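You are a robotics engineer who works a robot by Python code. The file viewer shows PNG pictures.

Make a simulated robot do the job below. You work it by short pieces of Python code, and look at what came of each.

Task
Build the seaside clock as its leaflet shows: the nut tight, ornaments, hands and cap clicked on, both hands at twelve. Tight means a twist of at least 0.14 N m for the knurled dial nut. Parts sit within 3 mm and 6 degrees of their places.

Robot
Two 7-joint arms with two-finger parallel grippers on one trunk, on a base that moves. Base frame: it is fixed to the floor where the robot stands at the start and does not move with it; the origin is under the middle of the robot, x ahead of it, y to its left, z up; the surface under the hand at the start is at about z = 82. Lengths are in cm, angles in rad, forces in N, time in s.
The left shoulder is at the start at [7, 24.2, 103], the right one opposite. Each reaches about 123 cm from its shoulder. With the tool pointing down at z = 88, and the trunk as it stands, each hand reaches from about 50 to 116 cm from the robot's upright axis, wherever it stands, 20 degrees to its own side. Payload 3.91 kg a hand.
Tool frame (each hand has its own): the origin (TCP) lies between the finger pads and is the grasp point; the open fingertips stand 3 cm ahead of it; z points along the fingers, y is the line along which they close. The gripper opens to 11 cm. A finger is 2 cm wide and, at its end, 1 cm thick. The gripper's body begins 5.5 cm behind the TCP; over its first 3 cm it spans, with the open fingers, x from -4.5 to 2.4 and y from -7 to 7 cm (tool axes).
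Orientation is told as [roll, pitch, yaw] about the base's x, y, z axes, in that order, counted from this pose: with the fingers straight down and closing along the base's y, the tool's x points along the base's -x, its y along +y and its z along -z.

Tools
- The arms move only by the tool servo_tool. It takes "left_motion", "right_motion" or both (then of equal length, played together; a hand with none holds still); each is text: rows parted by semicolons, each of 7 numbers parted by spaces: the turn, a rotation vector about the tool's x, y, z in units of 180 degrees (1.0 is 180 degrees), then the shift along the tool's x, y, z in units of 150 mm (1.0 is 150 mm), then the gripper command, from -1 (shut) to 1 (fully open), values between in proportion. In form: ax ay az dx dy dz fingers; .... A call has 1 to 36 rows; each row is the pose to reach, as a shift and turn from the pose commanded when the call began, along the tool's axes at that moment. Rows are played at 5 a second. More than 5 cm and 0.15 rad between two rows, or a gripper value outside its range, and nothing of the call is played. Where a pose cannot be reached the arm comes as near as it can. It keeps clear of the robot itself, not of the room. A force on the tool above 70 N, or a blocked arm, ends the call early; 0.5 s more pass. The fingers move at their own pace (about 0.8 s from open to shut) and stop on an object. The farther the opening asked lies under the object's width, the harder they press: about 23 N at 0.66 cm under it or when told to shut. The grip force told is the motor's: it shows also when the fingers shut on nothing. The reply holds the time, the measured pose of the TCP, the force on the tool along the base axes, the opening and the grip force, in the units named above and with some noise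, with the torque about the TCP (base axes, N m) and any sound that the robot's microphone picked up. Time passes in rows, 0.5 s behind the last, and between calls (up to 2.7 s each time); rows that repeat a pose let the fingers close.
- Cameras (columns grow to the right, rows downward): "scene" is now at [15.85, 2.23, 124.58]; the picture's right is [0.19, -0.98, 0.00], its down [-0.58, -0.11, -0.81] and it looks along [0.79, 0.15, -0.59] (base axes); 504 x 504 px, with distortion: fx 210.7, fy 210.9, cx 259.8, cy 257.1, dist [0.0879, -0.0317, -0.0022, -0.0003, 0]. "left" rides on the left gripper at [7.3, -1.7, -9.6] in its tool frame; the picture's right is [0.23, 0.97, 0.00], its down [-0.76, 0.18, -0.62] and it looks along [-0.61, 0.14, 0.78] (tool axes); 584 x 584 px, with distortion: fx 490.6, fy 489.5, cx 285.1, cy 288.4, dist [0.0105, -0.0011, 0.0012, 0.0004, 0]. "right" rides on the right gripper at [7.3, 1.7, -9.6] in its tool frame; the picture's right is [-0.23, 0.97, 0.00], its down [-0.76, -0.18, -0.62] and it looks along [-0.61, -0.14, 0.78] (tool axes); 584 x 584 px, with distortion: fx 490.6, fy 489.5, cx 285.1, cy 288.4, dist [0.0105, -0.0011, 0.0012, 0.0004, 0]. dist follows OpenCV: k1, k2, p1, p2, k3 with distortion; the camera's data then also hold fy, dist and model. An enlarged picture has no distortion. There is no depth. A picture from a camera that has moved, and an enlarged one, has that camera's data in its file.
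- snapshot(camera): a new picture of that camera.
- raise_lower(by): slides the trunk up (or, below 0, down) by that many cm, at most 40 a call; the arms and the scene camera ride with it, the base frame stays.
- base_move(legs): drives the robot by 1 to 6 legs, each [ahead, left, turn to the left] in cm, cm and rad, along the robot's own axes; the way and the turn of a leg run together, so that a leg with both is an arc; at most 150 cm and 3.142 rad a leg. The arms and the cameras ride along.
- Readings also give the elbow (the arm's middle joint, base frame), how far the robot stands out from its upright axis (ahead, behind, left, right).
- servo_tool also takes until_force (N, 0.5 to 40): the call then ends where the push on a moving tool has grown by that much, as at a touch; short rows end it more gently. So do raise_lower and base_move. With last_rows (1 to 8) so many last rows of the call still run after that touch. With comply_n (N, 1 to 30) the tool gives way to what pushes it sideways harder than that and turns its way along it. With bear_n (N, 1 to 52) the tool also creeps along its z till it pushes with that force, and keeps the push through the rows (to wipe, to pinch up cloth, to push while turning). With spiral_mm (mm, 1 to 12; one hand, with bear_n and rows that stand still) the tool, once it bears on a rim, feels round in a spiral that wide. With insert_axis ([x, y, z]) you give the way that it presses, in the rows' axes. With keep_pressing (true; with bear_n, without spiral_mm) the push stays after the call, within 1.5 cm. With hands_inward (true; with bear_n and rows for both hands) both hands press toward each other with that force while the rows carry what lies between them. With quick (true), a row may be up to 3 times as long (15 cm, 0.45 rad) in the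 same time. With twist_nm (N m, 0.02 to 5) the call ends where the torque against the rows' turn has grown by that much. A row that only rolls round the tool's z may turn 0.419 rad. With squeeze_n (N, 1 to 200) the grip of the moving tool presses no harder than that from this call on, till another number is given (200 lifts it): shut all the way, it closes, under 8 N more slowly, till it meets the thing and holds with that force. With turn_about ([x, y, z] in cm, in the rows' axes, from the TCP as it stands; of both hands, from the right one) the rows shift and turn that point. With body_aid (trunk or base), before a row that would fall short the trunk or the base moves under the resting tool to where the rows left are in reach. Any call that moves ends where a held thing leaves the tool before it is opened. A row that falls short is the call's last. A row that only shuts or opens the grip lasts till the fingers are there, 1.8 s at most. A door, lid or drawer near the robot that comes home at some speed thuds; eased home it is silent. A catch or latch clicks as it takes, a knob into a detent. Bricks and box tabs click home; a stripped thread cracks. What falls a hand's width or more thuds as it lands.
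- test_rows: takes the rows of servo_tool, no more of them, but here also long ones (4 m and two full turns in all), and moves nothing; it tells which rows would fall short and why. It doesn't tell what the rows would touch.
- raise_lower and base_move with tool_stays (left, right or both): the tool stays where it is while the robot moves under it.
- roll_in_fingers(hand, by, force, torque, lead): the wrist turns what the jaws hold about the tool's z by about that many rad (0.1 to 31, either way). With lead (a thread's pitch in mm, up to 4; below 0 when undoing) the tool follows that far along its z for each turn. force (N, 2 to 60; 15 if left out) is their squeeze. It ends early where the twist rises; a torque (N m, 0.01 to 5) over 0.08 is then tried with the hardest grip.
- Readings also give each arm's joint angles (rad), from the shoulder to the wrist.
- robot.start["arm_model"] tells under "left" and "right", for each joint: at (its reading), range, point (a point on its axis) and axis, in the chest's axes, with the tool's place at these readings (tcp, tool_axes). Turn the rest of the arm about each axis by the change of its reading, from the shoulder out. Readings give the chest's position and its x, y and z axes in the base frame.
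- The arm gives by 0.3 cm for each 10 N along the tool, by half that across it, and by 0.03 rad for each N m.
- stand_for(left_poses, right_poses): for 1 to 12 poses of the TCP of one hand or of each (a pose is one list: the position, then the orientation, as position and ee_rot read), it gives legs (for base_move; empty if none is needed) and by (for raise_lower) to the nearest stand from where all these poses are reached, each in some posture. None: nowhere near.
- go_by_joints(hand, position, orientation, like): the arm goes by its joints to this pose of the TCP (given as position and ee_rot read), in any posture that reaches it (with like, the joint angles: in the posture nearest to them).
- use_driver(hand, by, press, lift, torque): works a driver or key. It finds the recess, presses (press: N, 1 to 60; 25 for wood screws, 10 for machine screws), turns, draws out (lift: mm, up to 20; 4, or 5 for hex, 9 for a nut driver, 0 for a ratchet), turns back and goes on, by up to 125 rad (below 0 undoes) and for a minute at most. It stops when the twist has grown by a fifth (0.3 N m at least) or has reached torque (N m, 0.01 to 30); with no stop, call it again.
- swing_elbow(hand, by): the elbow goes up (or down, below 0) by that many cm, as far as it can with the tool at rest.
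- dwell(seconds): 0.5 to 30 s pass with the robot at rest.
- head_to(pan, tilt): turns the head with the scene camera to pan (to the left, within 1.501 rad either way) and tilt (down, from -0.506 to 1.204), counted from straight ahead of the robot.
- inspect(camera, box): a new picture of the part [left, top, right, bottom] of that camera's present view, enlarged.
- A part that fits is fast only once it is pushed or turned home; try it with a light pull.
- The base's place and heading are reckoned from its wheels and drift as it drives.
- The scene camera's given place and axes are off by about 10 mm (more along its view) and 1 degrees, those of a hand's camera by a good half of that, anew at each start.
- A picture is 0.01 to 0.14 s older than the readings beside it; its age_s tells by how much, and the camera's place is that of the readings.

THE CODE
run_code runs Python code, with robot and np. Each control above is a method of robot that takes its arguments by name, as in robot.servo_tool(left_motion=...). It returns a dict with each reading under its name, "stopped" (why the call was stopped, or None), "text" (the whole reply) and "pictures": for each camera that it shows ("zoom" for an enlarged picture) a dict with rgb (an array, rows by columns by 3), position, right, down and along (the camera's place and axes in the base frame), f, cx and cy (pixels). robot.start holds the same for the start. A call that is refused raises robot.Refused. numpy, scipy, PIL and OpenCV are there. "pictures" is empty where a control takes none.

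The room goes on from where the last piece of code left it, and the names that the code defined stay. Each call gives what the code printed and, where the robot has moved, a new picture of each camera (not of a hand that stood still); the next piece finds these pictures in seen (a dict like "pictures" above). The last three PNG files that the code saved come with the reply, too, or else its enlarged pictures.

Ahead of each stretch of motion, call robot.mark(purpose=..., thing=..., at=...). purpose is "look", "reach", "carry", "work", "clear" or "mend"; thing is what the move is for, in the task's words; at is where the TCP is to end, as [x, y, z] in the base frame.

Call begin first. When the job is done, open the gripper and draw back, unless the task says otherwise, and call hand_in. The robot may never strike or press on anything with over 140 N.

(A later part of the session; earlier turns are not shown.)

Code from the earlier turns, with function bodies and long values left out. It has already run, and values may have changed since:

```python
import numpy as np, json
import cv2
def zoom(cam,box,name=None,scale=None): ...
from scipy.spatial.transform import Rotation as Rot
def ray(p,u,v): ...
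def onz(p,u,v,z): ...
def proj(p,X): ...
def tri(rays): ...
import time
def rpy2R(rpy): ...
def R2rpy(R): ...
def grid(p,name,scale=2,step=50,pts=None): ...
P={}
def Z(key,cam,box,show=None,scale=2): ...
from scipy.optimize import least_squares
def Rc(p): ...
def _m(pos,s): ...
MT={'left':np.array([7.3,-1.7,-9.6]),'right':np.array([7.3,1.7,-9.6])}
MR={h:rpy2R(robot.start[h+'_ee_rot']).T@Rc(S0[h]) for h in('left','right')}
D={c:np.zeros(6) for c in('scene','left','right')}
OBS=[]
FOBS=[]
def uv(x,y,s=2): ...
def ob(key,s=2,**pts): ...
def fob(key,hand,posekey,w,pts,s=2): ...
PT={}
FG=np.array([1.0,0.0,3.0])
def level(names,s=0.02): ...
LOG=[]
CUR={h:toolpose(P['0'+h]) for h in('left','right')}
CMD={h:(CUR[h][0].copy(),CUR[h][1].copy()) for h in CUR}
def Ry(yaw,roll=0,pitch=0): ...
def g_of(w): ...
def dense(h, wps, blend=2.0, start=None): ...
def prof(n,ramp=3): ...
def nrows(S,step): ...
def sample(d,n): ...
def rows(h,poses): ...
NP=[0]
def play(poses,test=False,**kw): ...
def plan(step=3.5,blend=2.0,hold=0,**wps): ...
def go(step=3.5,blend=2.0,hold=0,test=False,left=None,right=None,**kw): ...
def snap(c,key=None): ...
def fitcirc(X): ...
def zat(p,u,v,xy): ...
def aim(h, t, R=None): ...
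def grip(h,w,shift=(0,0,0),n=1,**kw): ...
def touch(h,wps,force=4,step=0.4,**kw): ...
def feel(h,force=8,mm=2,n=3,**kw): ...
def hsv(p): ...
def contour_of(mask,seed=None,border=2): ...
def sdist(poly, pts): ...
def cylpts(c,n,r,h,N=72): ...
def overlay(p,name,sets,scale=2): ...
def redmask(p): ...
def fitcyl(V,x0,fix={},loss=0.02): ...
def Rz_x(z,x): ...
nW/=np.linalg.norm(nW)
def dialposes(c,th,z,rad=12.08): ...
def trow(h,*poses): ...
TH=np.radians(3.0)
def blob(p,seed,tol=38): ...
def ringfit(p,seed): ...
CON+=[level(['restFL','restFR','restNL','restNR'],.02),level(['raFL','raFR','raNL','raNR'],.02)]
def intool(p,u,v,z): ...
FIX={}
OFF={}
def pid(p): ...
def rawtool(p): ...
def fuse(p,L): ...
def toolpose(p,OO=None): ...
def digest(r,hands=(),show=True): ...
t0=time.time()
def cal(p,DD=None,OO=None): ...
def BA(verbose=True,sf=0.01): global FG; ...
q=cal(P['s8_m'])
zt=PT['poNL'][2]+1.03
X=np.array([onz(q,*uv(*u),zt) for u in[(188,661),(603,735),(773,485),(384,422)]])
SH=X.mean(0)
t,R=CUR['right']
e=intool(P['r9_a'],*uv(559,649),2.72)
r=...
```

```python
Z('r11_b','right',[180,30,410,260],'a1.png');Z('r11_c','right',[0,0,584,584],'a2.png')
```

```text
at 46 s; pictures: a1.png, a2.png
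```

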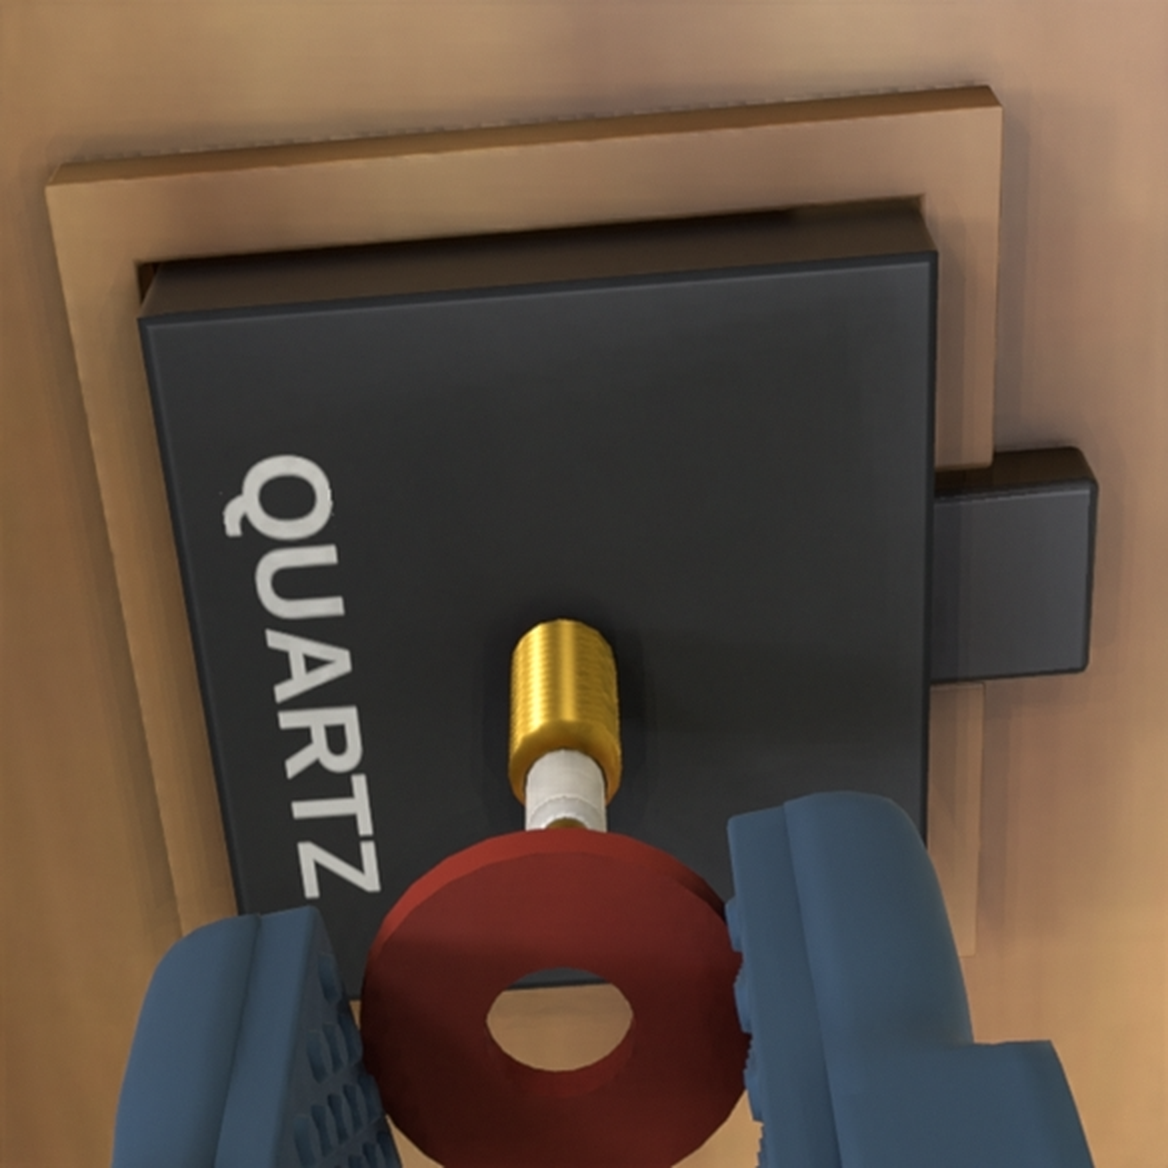

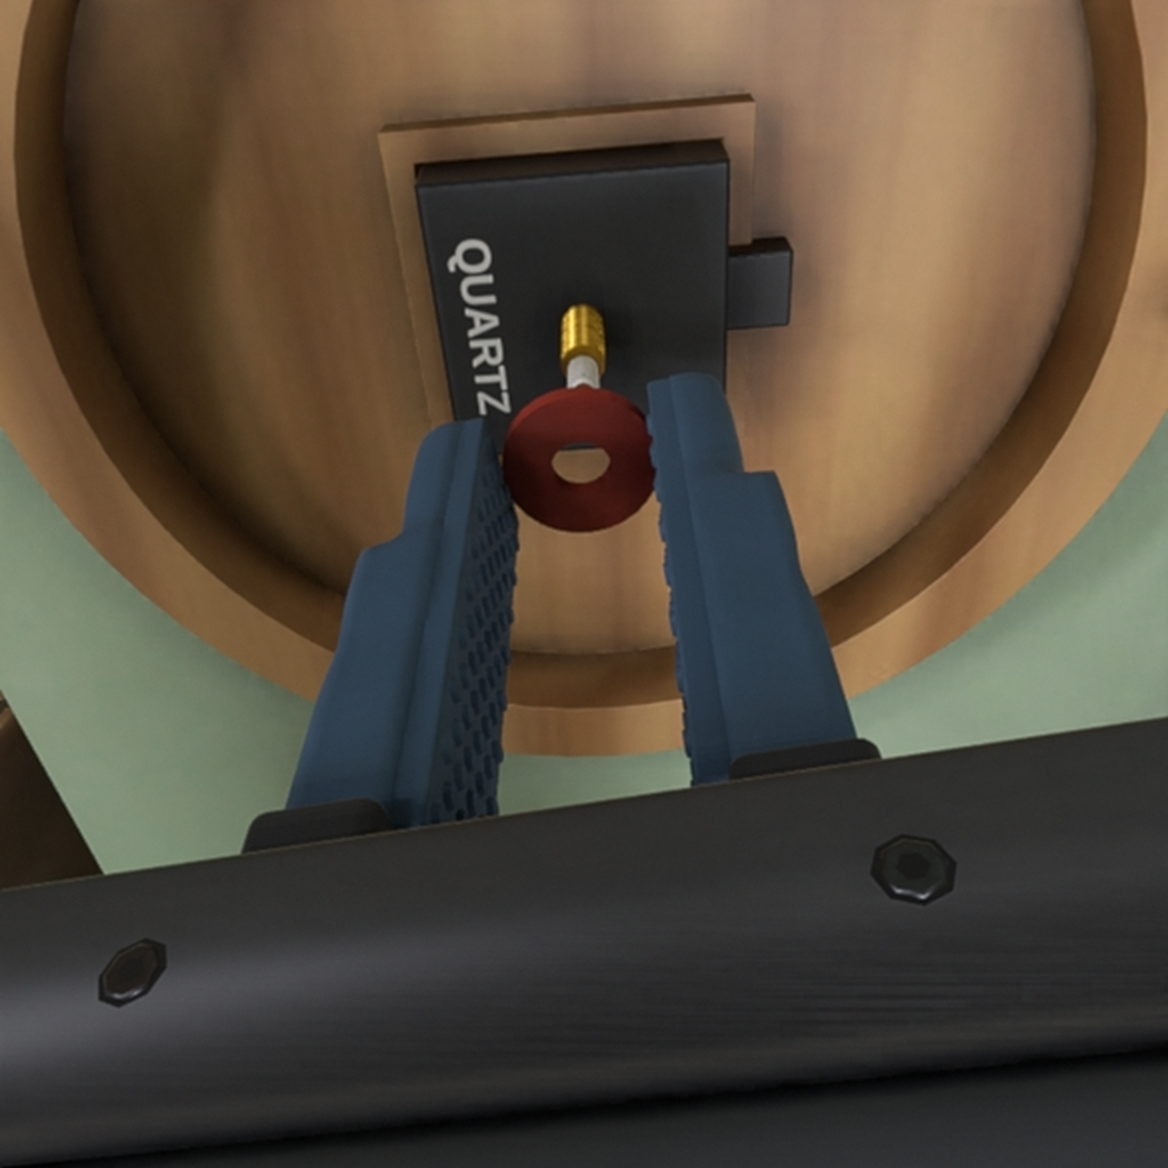

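```python
ob('r11_b',qNL=(138,318),qFL=(937,251),qoNL=(46,185),qoFL=(1002,105),qoFR=(975,953))
ob('s11_a',qNL=(308,792),qNR=(600,846),qFR=(721,668),qFL=(445,626),qoNL=(266,859),qoNR=(624,925),qoFR=(768,705))
ob('s8_m',qoNL=(129,758),qoNR=(637,848),qoFR=(842,534))
fob('r11_a','right','11right',2.28,{(1,-1):(275,509),(1,1):(800,397)})
CON+=[level(['qNL','qNR','qFR','qFL'],.015),level(['qoNL','qoNR','qoFR','qoFL','poNL'],.015)]
BA()
for n in PT:
    if n[0]=='q' or n in('poNL','poNR'): print(n,PT[n])
CUR['right']=toolpose(P['11right']);t,R=CUR['right']
v=PT['qFL']-PT['qNL'];v/=np.linalg.norm(v);m=(PT['qFL']+PT['qNL'])/2;SH=m+2.8*np.array([v[1],-v[0],0]);print('shaft',SH,np.mean([PT[n] for n in('qNL','qNR','qFR','qFL')],0),np.linalg.norm(PT['qFL']-PT['qNL']))
b=onz(cal(P['r11_b']),*uv(563,619),SH[2]);print('bush foot',b)
w=intool(P['r11_a'],*uv(586,670),2.72);W=t+R@w;print('washer',w,W,'hole',np.linalg.norm(intool(P['r11_a'],*uv(491,670),2.72)-intool(P['r11_a'],*uv(682,668),2.72)))
print('bush dia',np.linalg.norm(onz(cal(P['r11_a']),*uv(520,340),86.3)-onz(cal(P['r11_a']),*uv(664,335),86.3)))
```

```text
cost 44.85201148426137 510 FG [0.967 0.082 2.992]
scene [ 0.023 -0.002  0.012  0.493  1.021  2.464  0.   ] +- [0.002 0.001 0.001 0.096 0.137 0.069 0.   ]
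left [ 0.001  0.007 -0.002 -0.297  0.26  -1.074 -0.   ] +- [0.002 0.002 0.001 0.034 0.04  0.042 0.   ]
right [ 0.006 -0.005 -0.001 -0.03  -0.034 -0.394 -0.   ] +- [0.002 0.002 0.001 0.033 0.035 0.047 0.   ]
worst [('s8_a', (1, 1), array([-0.072, -0.071])), ('s1_a', 'nNL', array([0.024, 0.045])), ('s_a', 'mFR', array([-0.003, -0.05 ])), ('s8_a', 'raFR', array([-0.047, -0.011]))]
poNL [64.001 27.525 83.381]
poNR [63.329 20.66  83.391]
qFL [70.163 26.292 84.487]
qFR [69.603 20.731 84.49 ]
qNL [64.618 26.829 84.494]
qNR [64.019 21.24  84.49 ]
qoFR [70.156 20.056 83.379]
qoNL [63.987 27.551 83.375]
qoNR [63.294 20.69  83.378]
shaft [67.121 23.773 84.49 ] [67.101 23.773 84.49 ] 5.571405488438791
bush foot [67.181 24.139 84.49 ]
washer [-0.032  0.013  2.72 ] [67.072 23.812 89.889] hole 0.8852964593240555
bush dia 0.7977353992434488
at 46 s; pictures: none, as the robot has not moved
```

```python
SH=np.array([67.11,23.773,84.49])
c,Rm=CMD['right'];d=np.r_[(SH-W)[:2],0];_,Ra=aim('right',c,Ry(np.radians(-87)))
robot.mark(purpose='carry',thing='red washer',at=[67.11,23.77,87.5])
r=touch('right',[(c+d+[0,0,-0.8],),(c+d+[0,0,-5.2],)],force=2.5,step=0.5)
Z('r12_a','right',[200,130,380,310],'a1.png')
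```

```text
#12 t=47.7 stopped=stopped in row 8 (right hand): the force on the tool changed by as much as was asked; the 
   right tcp [67.316 23.879 90.338] [ 0.005  0.007 -1.515] | cmd [67.526 23.768 87.324] F [0.1, 0.8, -0.7] T [0.01, 0.0, -0.04] w 2.28 gf 8.7 
      q [1.761, 0.11, -1.637, 1.648, -1.4, 1.499, -0.099]
at 48 s; pictures: scene, right, a1.png
```

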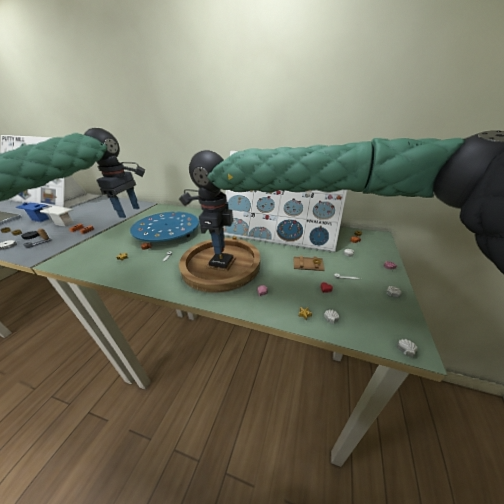

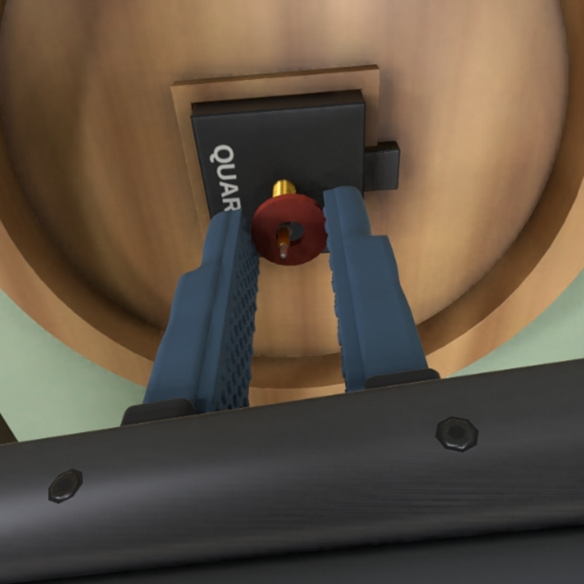

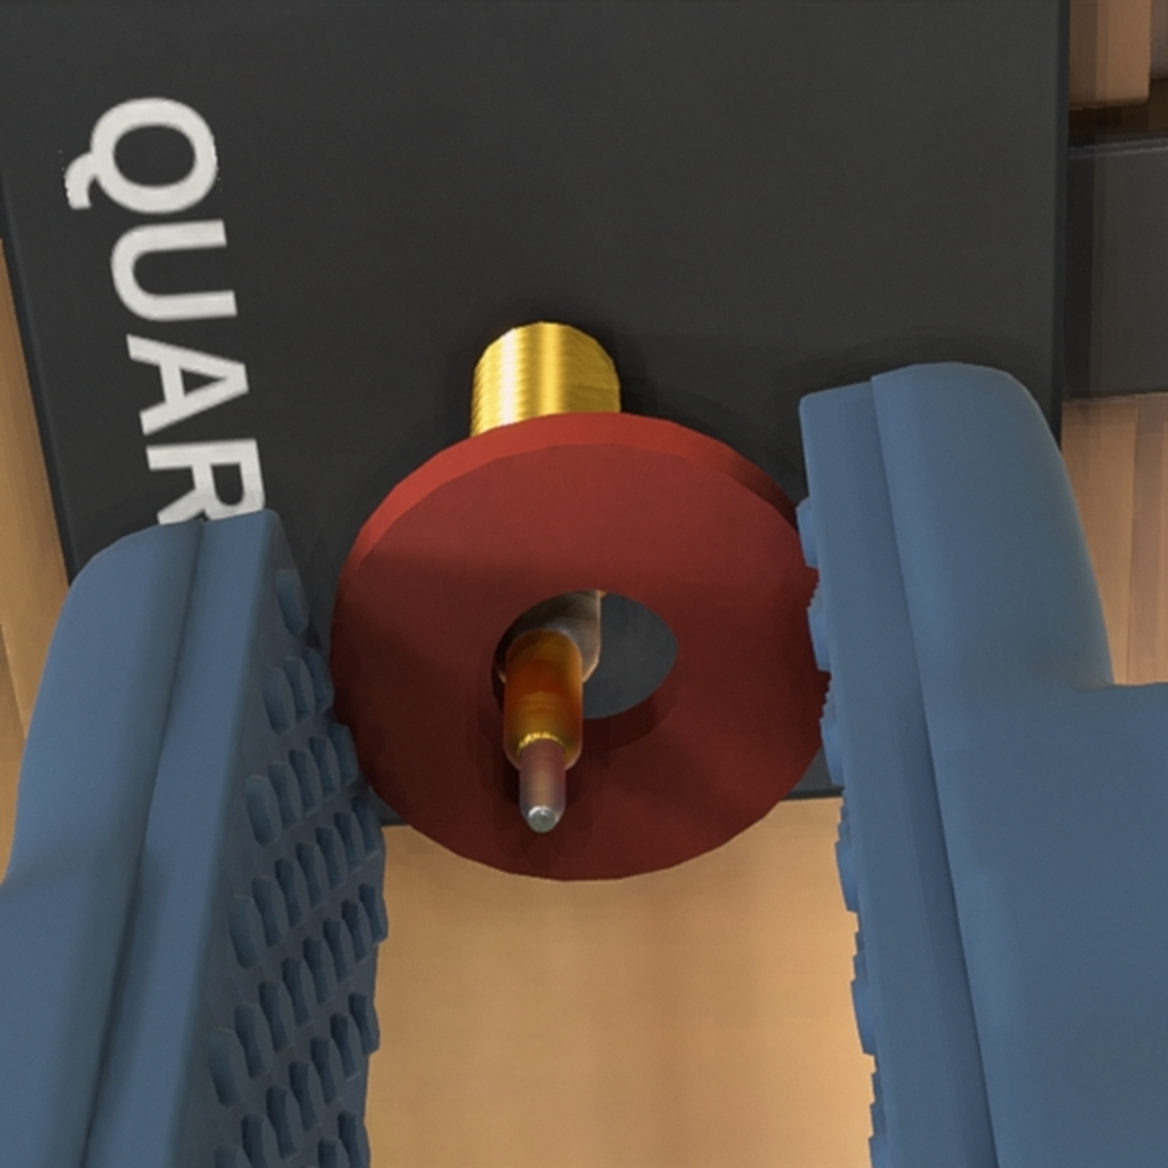

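```python
t,R=CUR['right'];p=P['r12_a'];print(pid(p) in FIX,pid(P['r11_b']) in FIX)
q=cal(p);print('tip z',zat(q,*uv(542,819),SH))
tp=onz(q,*uv(542,819),88.78);ft=onz(q,*uv(546,322),84.49);print(tp,ft)
w=intool(p,*uv(586,672),2.72);W=t+R@w;print(W)
print(LOG[-1]['right_position'],rawtool(p)[0],LOG[-2]['right_position'],rawtool(P['11right'])[0])
print([(L['chest position'],L['chest axes'][2]) for L in LOG[-3:]])
```

```text
True True
tip z 88.65379580199556
[67.14  23.854 88.78 ] [67.196 24.168 84.49 ]
[67.342 23.857 87.618]
[67.34, 23.86, 90.34] [67.292 23.897 90.336] [67.07, 23.84, 92.64] [67.053 23.825 92.565]
[([1.09, 0.17, 102.62], [0.0096, 0.0025, 1.0]), ([1.0, 0.6, 102.38], [0.01, 0.0053, 0.9999]), ([1.0, 0.58, 102.38], [0.01, 0.0052, 0.9999])]
at 48 s; pictures: none, as the robot has not moved
```

```python
c,Rm=CMD['right'];d=np.array([-0.195,-0.075,0])
r=touch('right',[(c+d+[0,0,-0.1],),(c+d+[0,0,-3.0],)],force=2.5,step=0.35)
Z('r13_a','right',[200,130,380,310],'a1.png')
```

```text
#13 t=49.4 stopped=stopped in row 6 (right hand): the force on the tool changed by as much as was asked; the 
   right tcp [67.002 23.576 89.545] [ 0.006  0.007 -1.515] | cmd [67.565 23.785 87.253] F [1.4, -0.1, -0.1] T [0.02, 0.01, 0.0] w 2.24 gf 8.2 
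      q [1.752, 0.115, -1.642, 1.66, -1.408, 1.491, -0.093]
at 49 s; pictures: scene, right, a1.png
```

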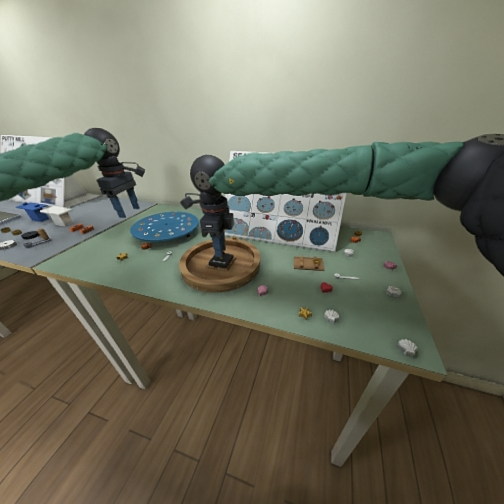

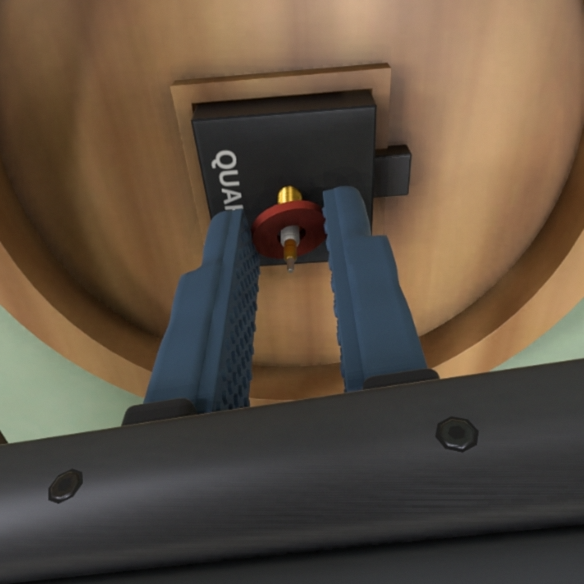

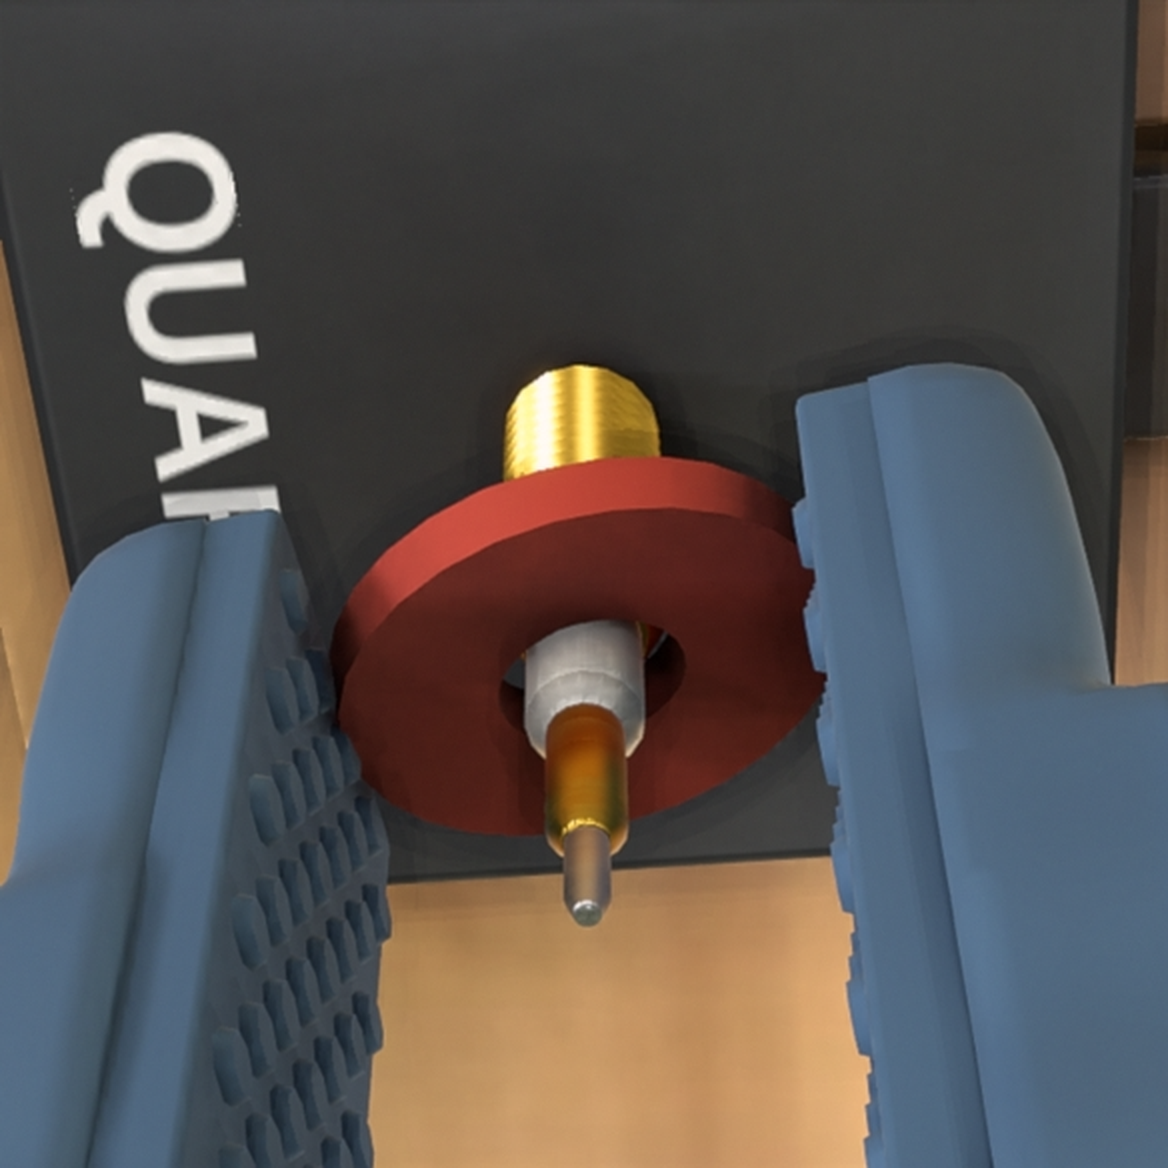

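```python
def shaft_in(p,u,v,ztip=88.7):
    return onz(cal(p),*uv(u,v),ztip)
t,R=CUR['right'];p=P['r13_a'];q=cal(p)
tp=onz(q,*uv(587,913),88.7);ft=onz(q,*uv(582,365),84.49);print(tp,ft,t)
w=intool(p,*uv(590,668),2.78);print(w,t+R@w)
c,Rm=CMD['right'];d=np.r_[(tp-t)[:2],0]+R@np.array([0.03,0,0]);print(d)
robot.mark(purpose='mend',thing='red washer',at=[67.11,23.77,87.5])
r=play(dict(right=[(c+d*.6,Rm,0),(c+d,Rm,0)]))
Z('r14_a','right',[200,130,380,310],'a1.png')
```

```text
[67.017 23.526 88.7  ] [67.097 23.966 84.49 ] [67.002 23.576 89.545]
[-0.062  0.026  2.78 ] [67.047 23.537 86.765]
[ 0.013 -0.021  0.   ]
#14 t=49.9 stopped=None
   right tcp [66.982 23.584 89.543] [ 0.005  0.007 -1.515] | cmd [67.459 23.537 89.46 ] F [-0.8, 0.0, 1.0] T [0.0, -0.04, -0.01] w 2.23 gf 9.5 
      q [1.752, 0.113, -1.642, 1.66, -1.408, 1.492, -0.093]
at 50 s; pictures: scene, a1.png
```

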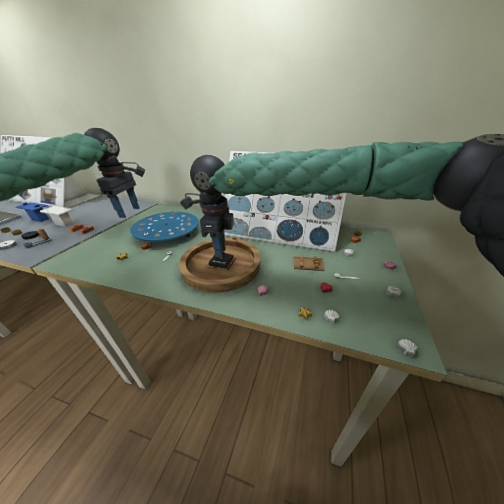

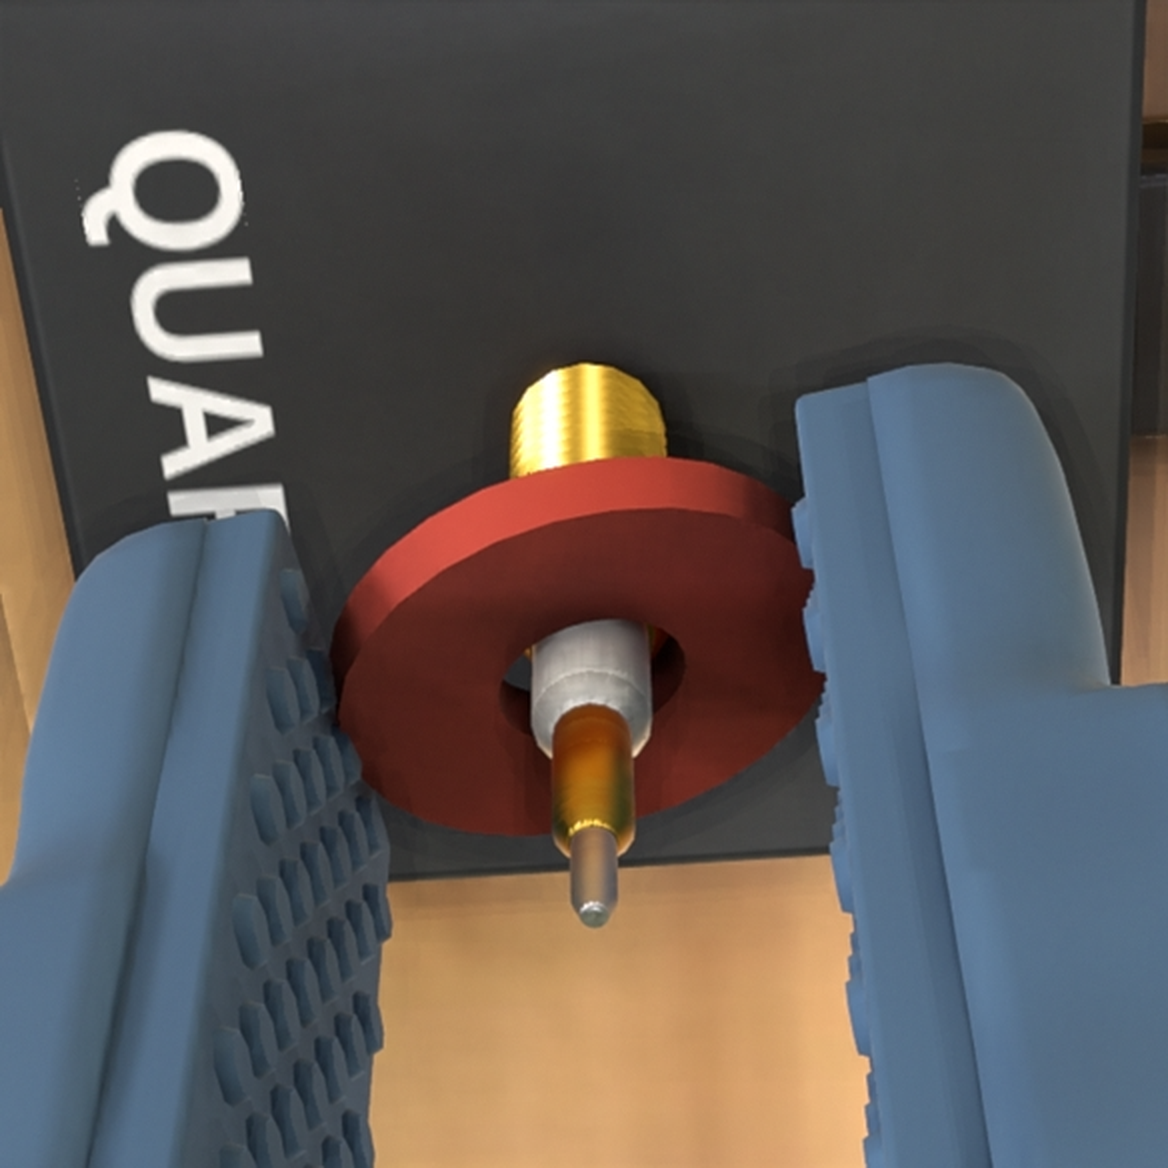

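```python
p=Z('s14_a','scene',[190,215,250,275]);q=cal(p)
grid(q,'a1.png',2,pts=proj(q,np.array([PT[n] for n in('qNL','qNR','qFR','qFL','qoNL','qoNR','qoFR')])))
p=Z('r14_b','right',[160,40,420,300]);q=cal(p)
grid(q,'a2.png',2,pts=proj(q,np.array([PT[n] for n in('qNL','qFL','qoNL','qoFL') if n in PT])))
```

```text
at 50 s; pictures: a1.png, a2.png
```

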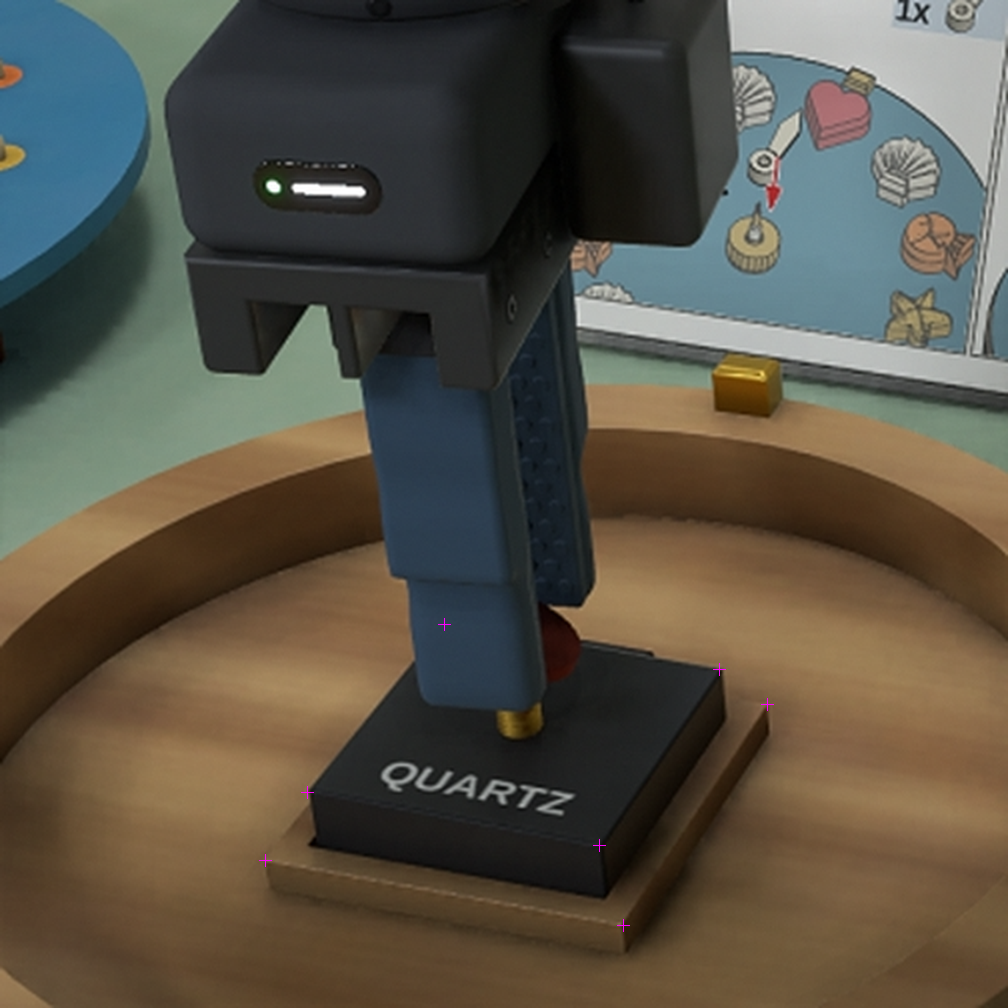

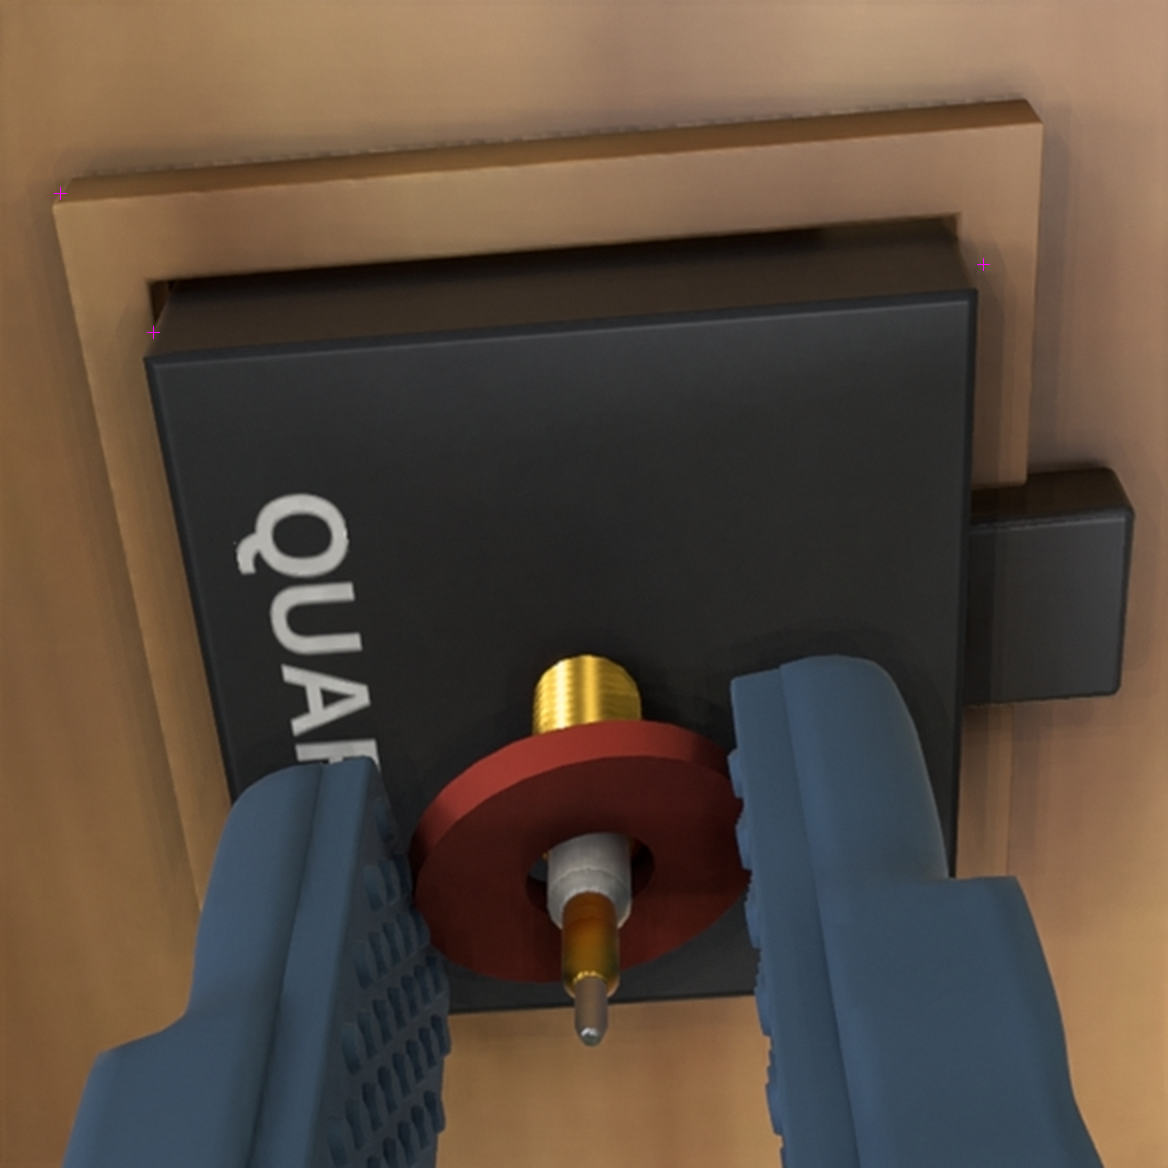

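```python
robot.mark(purpose='clear',thing='red washer',at=CUR['right'][0].tolist())
r=grip('right',3.3,n=2)
Z('r15_a','right',[200,130,380,310],'a1.png')
```

```text
#15 t=50.9 stopped=None
   right tcp [67.008 23.559 89.577] [ 0.004  0.006 -1.515] | cmd [67.459 23.537 89.46 ] F [-0.4, 0.2, 0.1] T [-0.02, -0.01, -0.01] w 3.34 gf 0.1 
      q [1.752, 0.113, -1.642, 1.658, -1.407, 1.492, -0.094]
at 51 s; pictures: scene, right, a1.png
```

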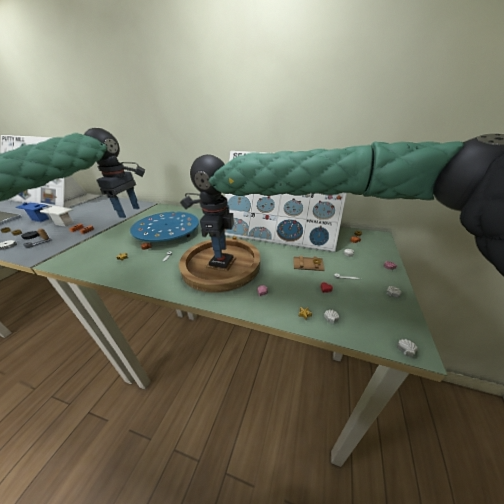

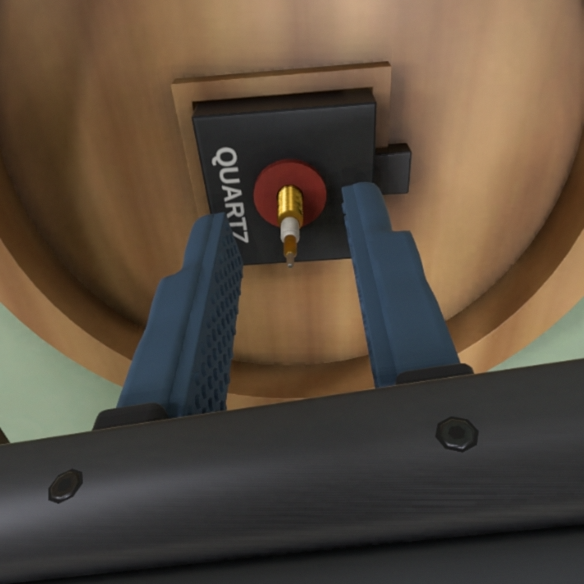

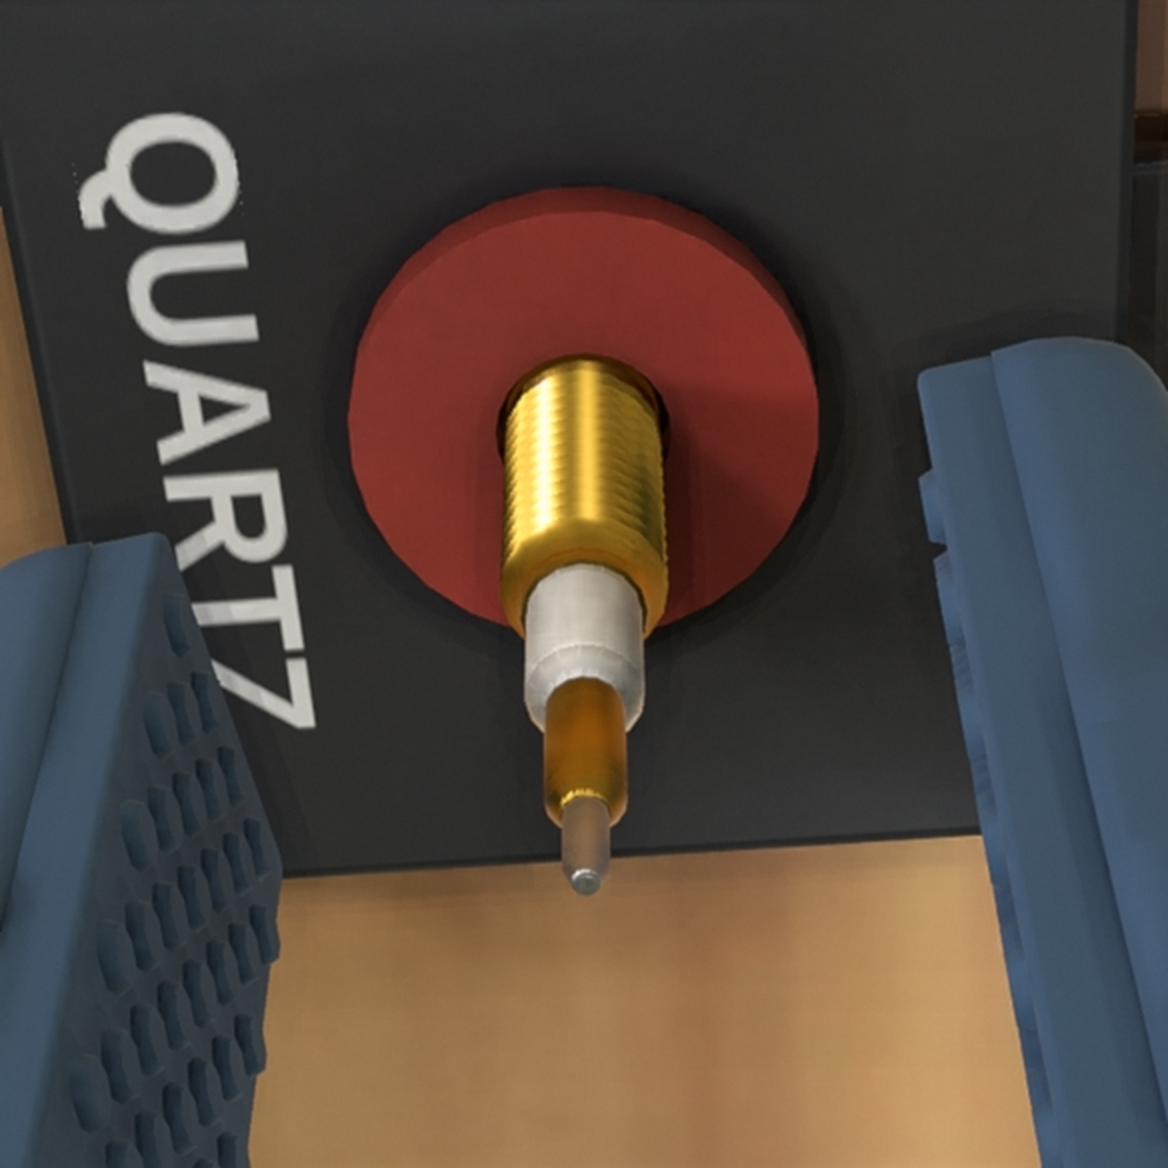

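```python
def fl(p,s=0.7): return cv2.GaussianBlur(p['rgb'],(0,0),s).astype(float)
def bluemask(p):
    f=fl(p);return (f[...,2]-f[...,0]>0.30*f[...,2])&(f[...,2]>f[...,1]*1.02)
def brownmask(p):
    f=fl(p);return (f[...,0]>f[...,1]*1.04)&(f[...,0]>f[...,2]*1.2)
# dial
pa=P['8left'];ca=contour_of(bluemask(pa),(350,120))
pb=Z('s15_d','scene',[125,195,205,265]);cb=contour_of(bluemask(pb),proj(cal(pb),[82,50,85.6])[0])
pc=P['l_a'];cc=contour_of(bluemask(pc),(300,320));cc=cc[cc[:,1]<440]
V=[(cal(pa),ca),(cal(pb),cb),(cal(pc),cc)]
x,e=fitcyl(V,[83.3,50.8,85.6,0,0,11.6,.5],fix={3:0,4:0});print('dial',x,e,fitcirc([PT['d%d'%i] for i in range(4,10)]),PT['d6'],PT['d9']);DI=x
overlay(V[1][0],'a1.png',[(cb,(0,255,0)),(proj(V[1][0],cylpts(x[:3],np.array([0,0,1.]),x[5],x[6])),(255,0,255))])
pa=P['r11_c'];ca=contour_of(brownmask(pa),(100,280));ca=ca[(ca[:,1]>215)&(ca[:,1]<380)&((ca[:,0]<150)|(ca[:,0]>430)|((ca[:,0]>255)&(ca[:,0]<340)))]
pb=P['s2_c'];cb=contour_of(brownmask(pb),(250,340));cb=cb[(cb[:,1]>115)]
V=[(cal(pa),ca),(cal(pb),cb)]
x,e=fitcyl(V,[67,23.8,84.8,0,0,11.8,2.8],fix={3:0,4:0});print('case',x,e);CA=x
overlay(V[1][0],'a2.png',[(cb,(0,255,0)),(proj(V[1][0],cylpts(x[:3],np.array([0,0,1.]),x[5],x[6])),(255,0,255))])
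q=cal(P['s8_m']);K=[onz(q,*uv(*u),x[2]) for u in[(768,116),(848,126),(864,104)]];print('key',K,np.linalg.norm(K[0]-K[1]),'top z',zat(q,*uv(765,66),K[0]))
km=(K[0]+K[1])/2-x[:3];print(np.degrees(np.arctan2(km[1],km[0])),np.linalg.norm(km))
Z('s15_n','scene',[160,203,190,233],'a3.png')
```

```text
dial [83.533 50.89  85.642  0.     0.    11.766  0.723] 0.03729145687633384 (array([83.553, 50.89 ]), np.float64(8.611766744314828), np.float64(0.009186992636907476)) [75.098 49.25  85.599] [81.933 59.353 85.604]
case [67.054 23.815 84.887  0.     0.    11.943  2.963] 0.008475140093032345
key [array([78.135, 23.32 , 84.887]), array([78.048, 22.096, 84.887]), array([78.696, 22.04 , 84.887])] 1.2267873670941538 top z 85.71365362615452
-5.724091381441034 11.092919147815271
at 51 s; pictures: a1.png, a2.png, a3.png
```

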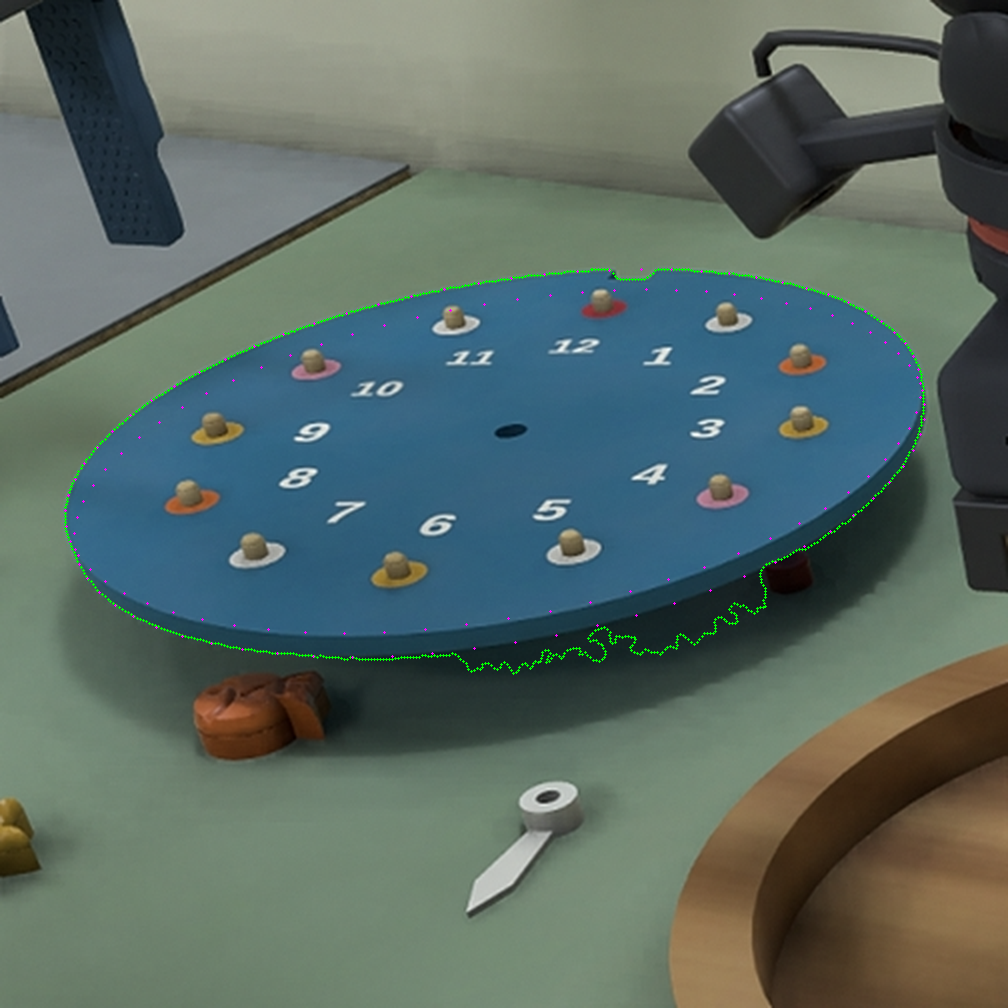

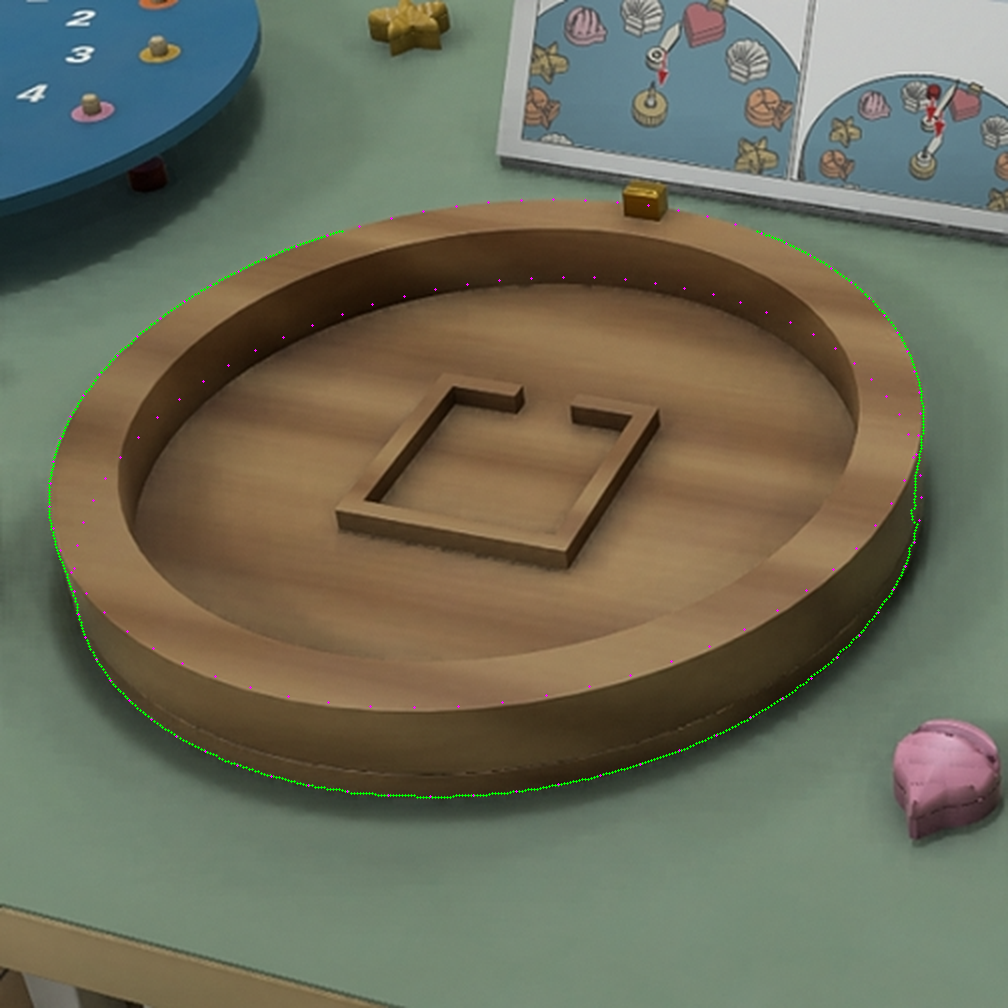

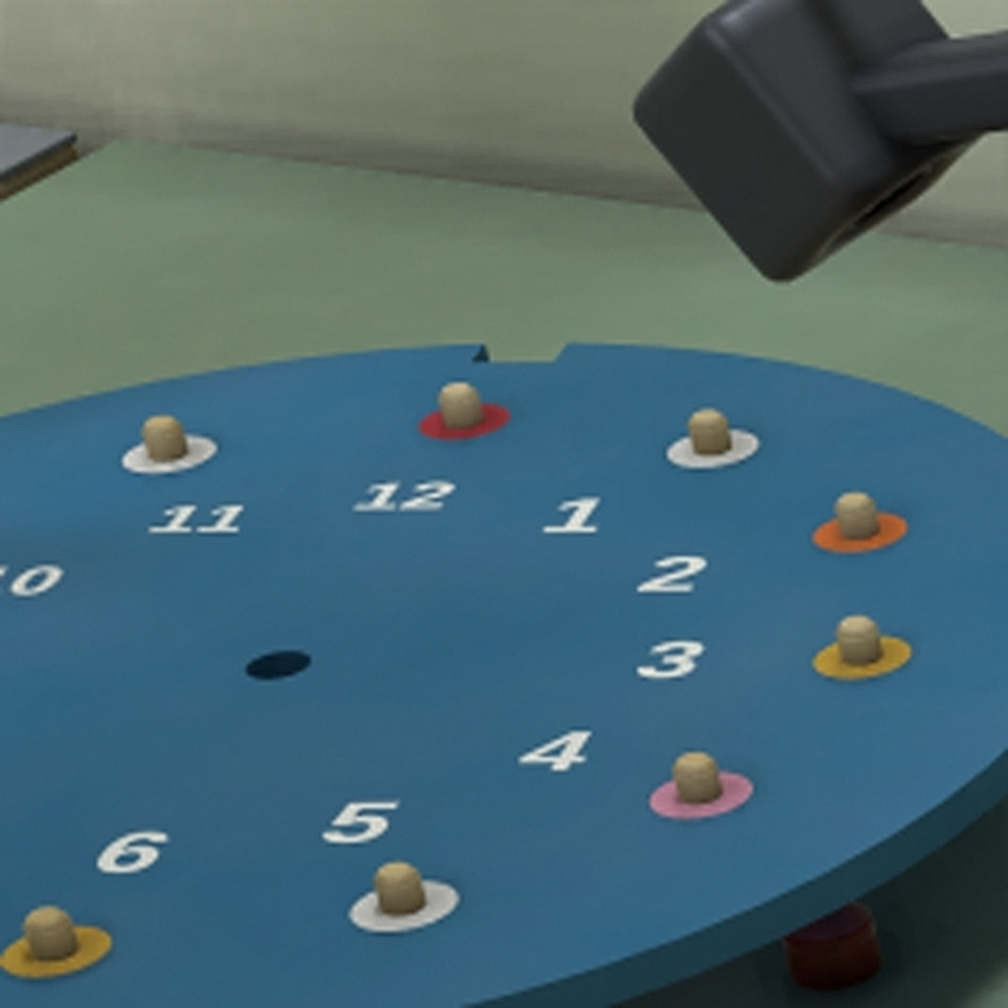

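```python
q=cal(P['s15_n']);N=[onz(q,*uv(*u),85.6) for u in[(472,360),(556,361),(487,345),(570,343)]];print('notch',np.linalg.norm(N[0]-N[1]),np.linalg.norm(N[2]-N[3]),np.linalg.norm((N[0]+N[1])[:2]/2-[83.55,50.89]),np.degrees(np.arctan2(*((N[0]+N[1])[:2]/2-[83.55,50.89])[::-1])))
print('hole',onz(q,*uv(278,665),85.6),np.linalg.norm(onz(q,*uv(246,669),85.6)-onz(q,*uv(311,660),85.6)))
DC=np.array([83.55,50.89]);L,Rr=dialposes(DC,TH,87.85,12.8)
aL,RL=aim('left',*L);aR,RR=aim('right',*Rr);c=CMD['right'][0]
pr=plan(step=3.2,blend=3,right=[(c+[0,0,5.5],None,5),(aR+[0,0,6],RR,7),(aR,)])['right']
pl=sample(dense('left',[(aL,RL,7)]),8);pl=[(CMD['left'][0],CMD['left'][1],7)]*(len(pr)-8)+pl
play(dict(left=pl,right=pr),test=True)
robot.mark(purpose='reach',thing='dial',at=Rr[0].tolist())
r=play(dict(left=pl,right=pr))
Z('s16_a','scene',[110,175,220,285],'a1.png')
```

```text
notch 1.402999601529067 1.3545565280554166 11.091337722132211 10.933580499483627
hole [83.516 50.863 85.6  ] 0.9042347542886813
every row is in reach
#16 t=54.2 stopped=None
   left tcp [82.884 63.587 88.02 ] [-0.003  0.003  1.62 ] | cmd [82.501 63.815 88.149] F [-0.5, 0.1, 0.4] T [0.0, 0.0, 0.0] w 6.98 gf 0.0 
      q [1.614, 1.145, -1.522, 1.4, 1.567, -1.651, 1.876]
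   right tcp [84.318 38.312 87.823] [ 0.003 -0.003 -1.519] | cmd [84.672 38.086 87.733] F [-0.4, 0.4, 0.7] T [-0.02, -0.01, 0.01] w 7.03 gf 0.1 
      q [1.686, -0.288, -1.658, 0.824, -1.417, 1.55, -0.515]
at 54 s; pictures: scene, right, left, a1.png
```

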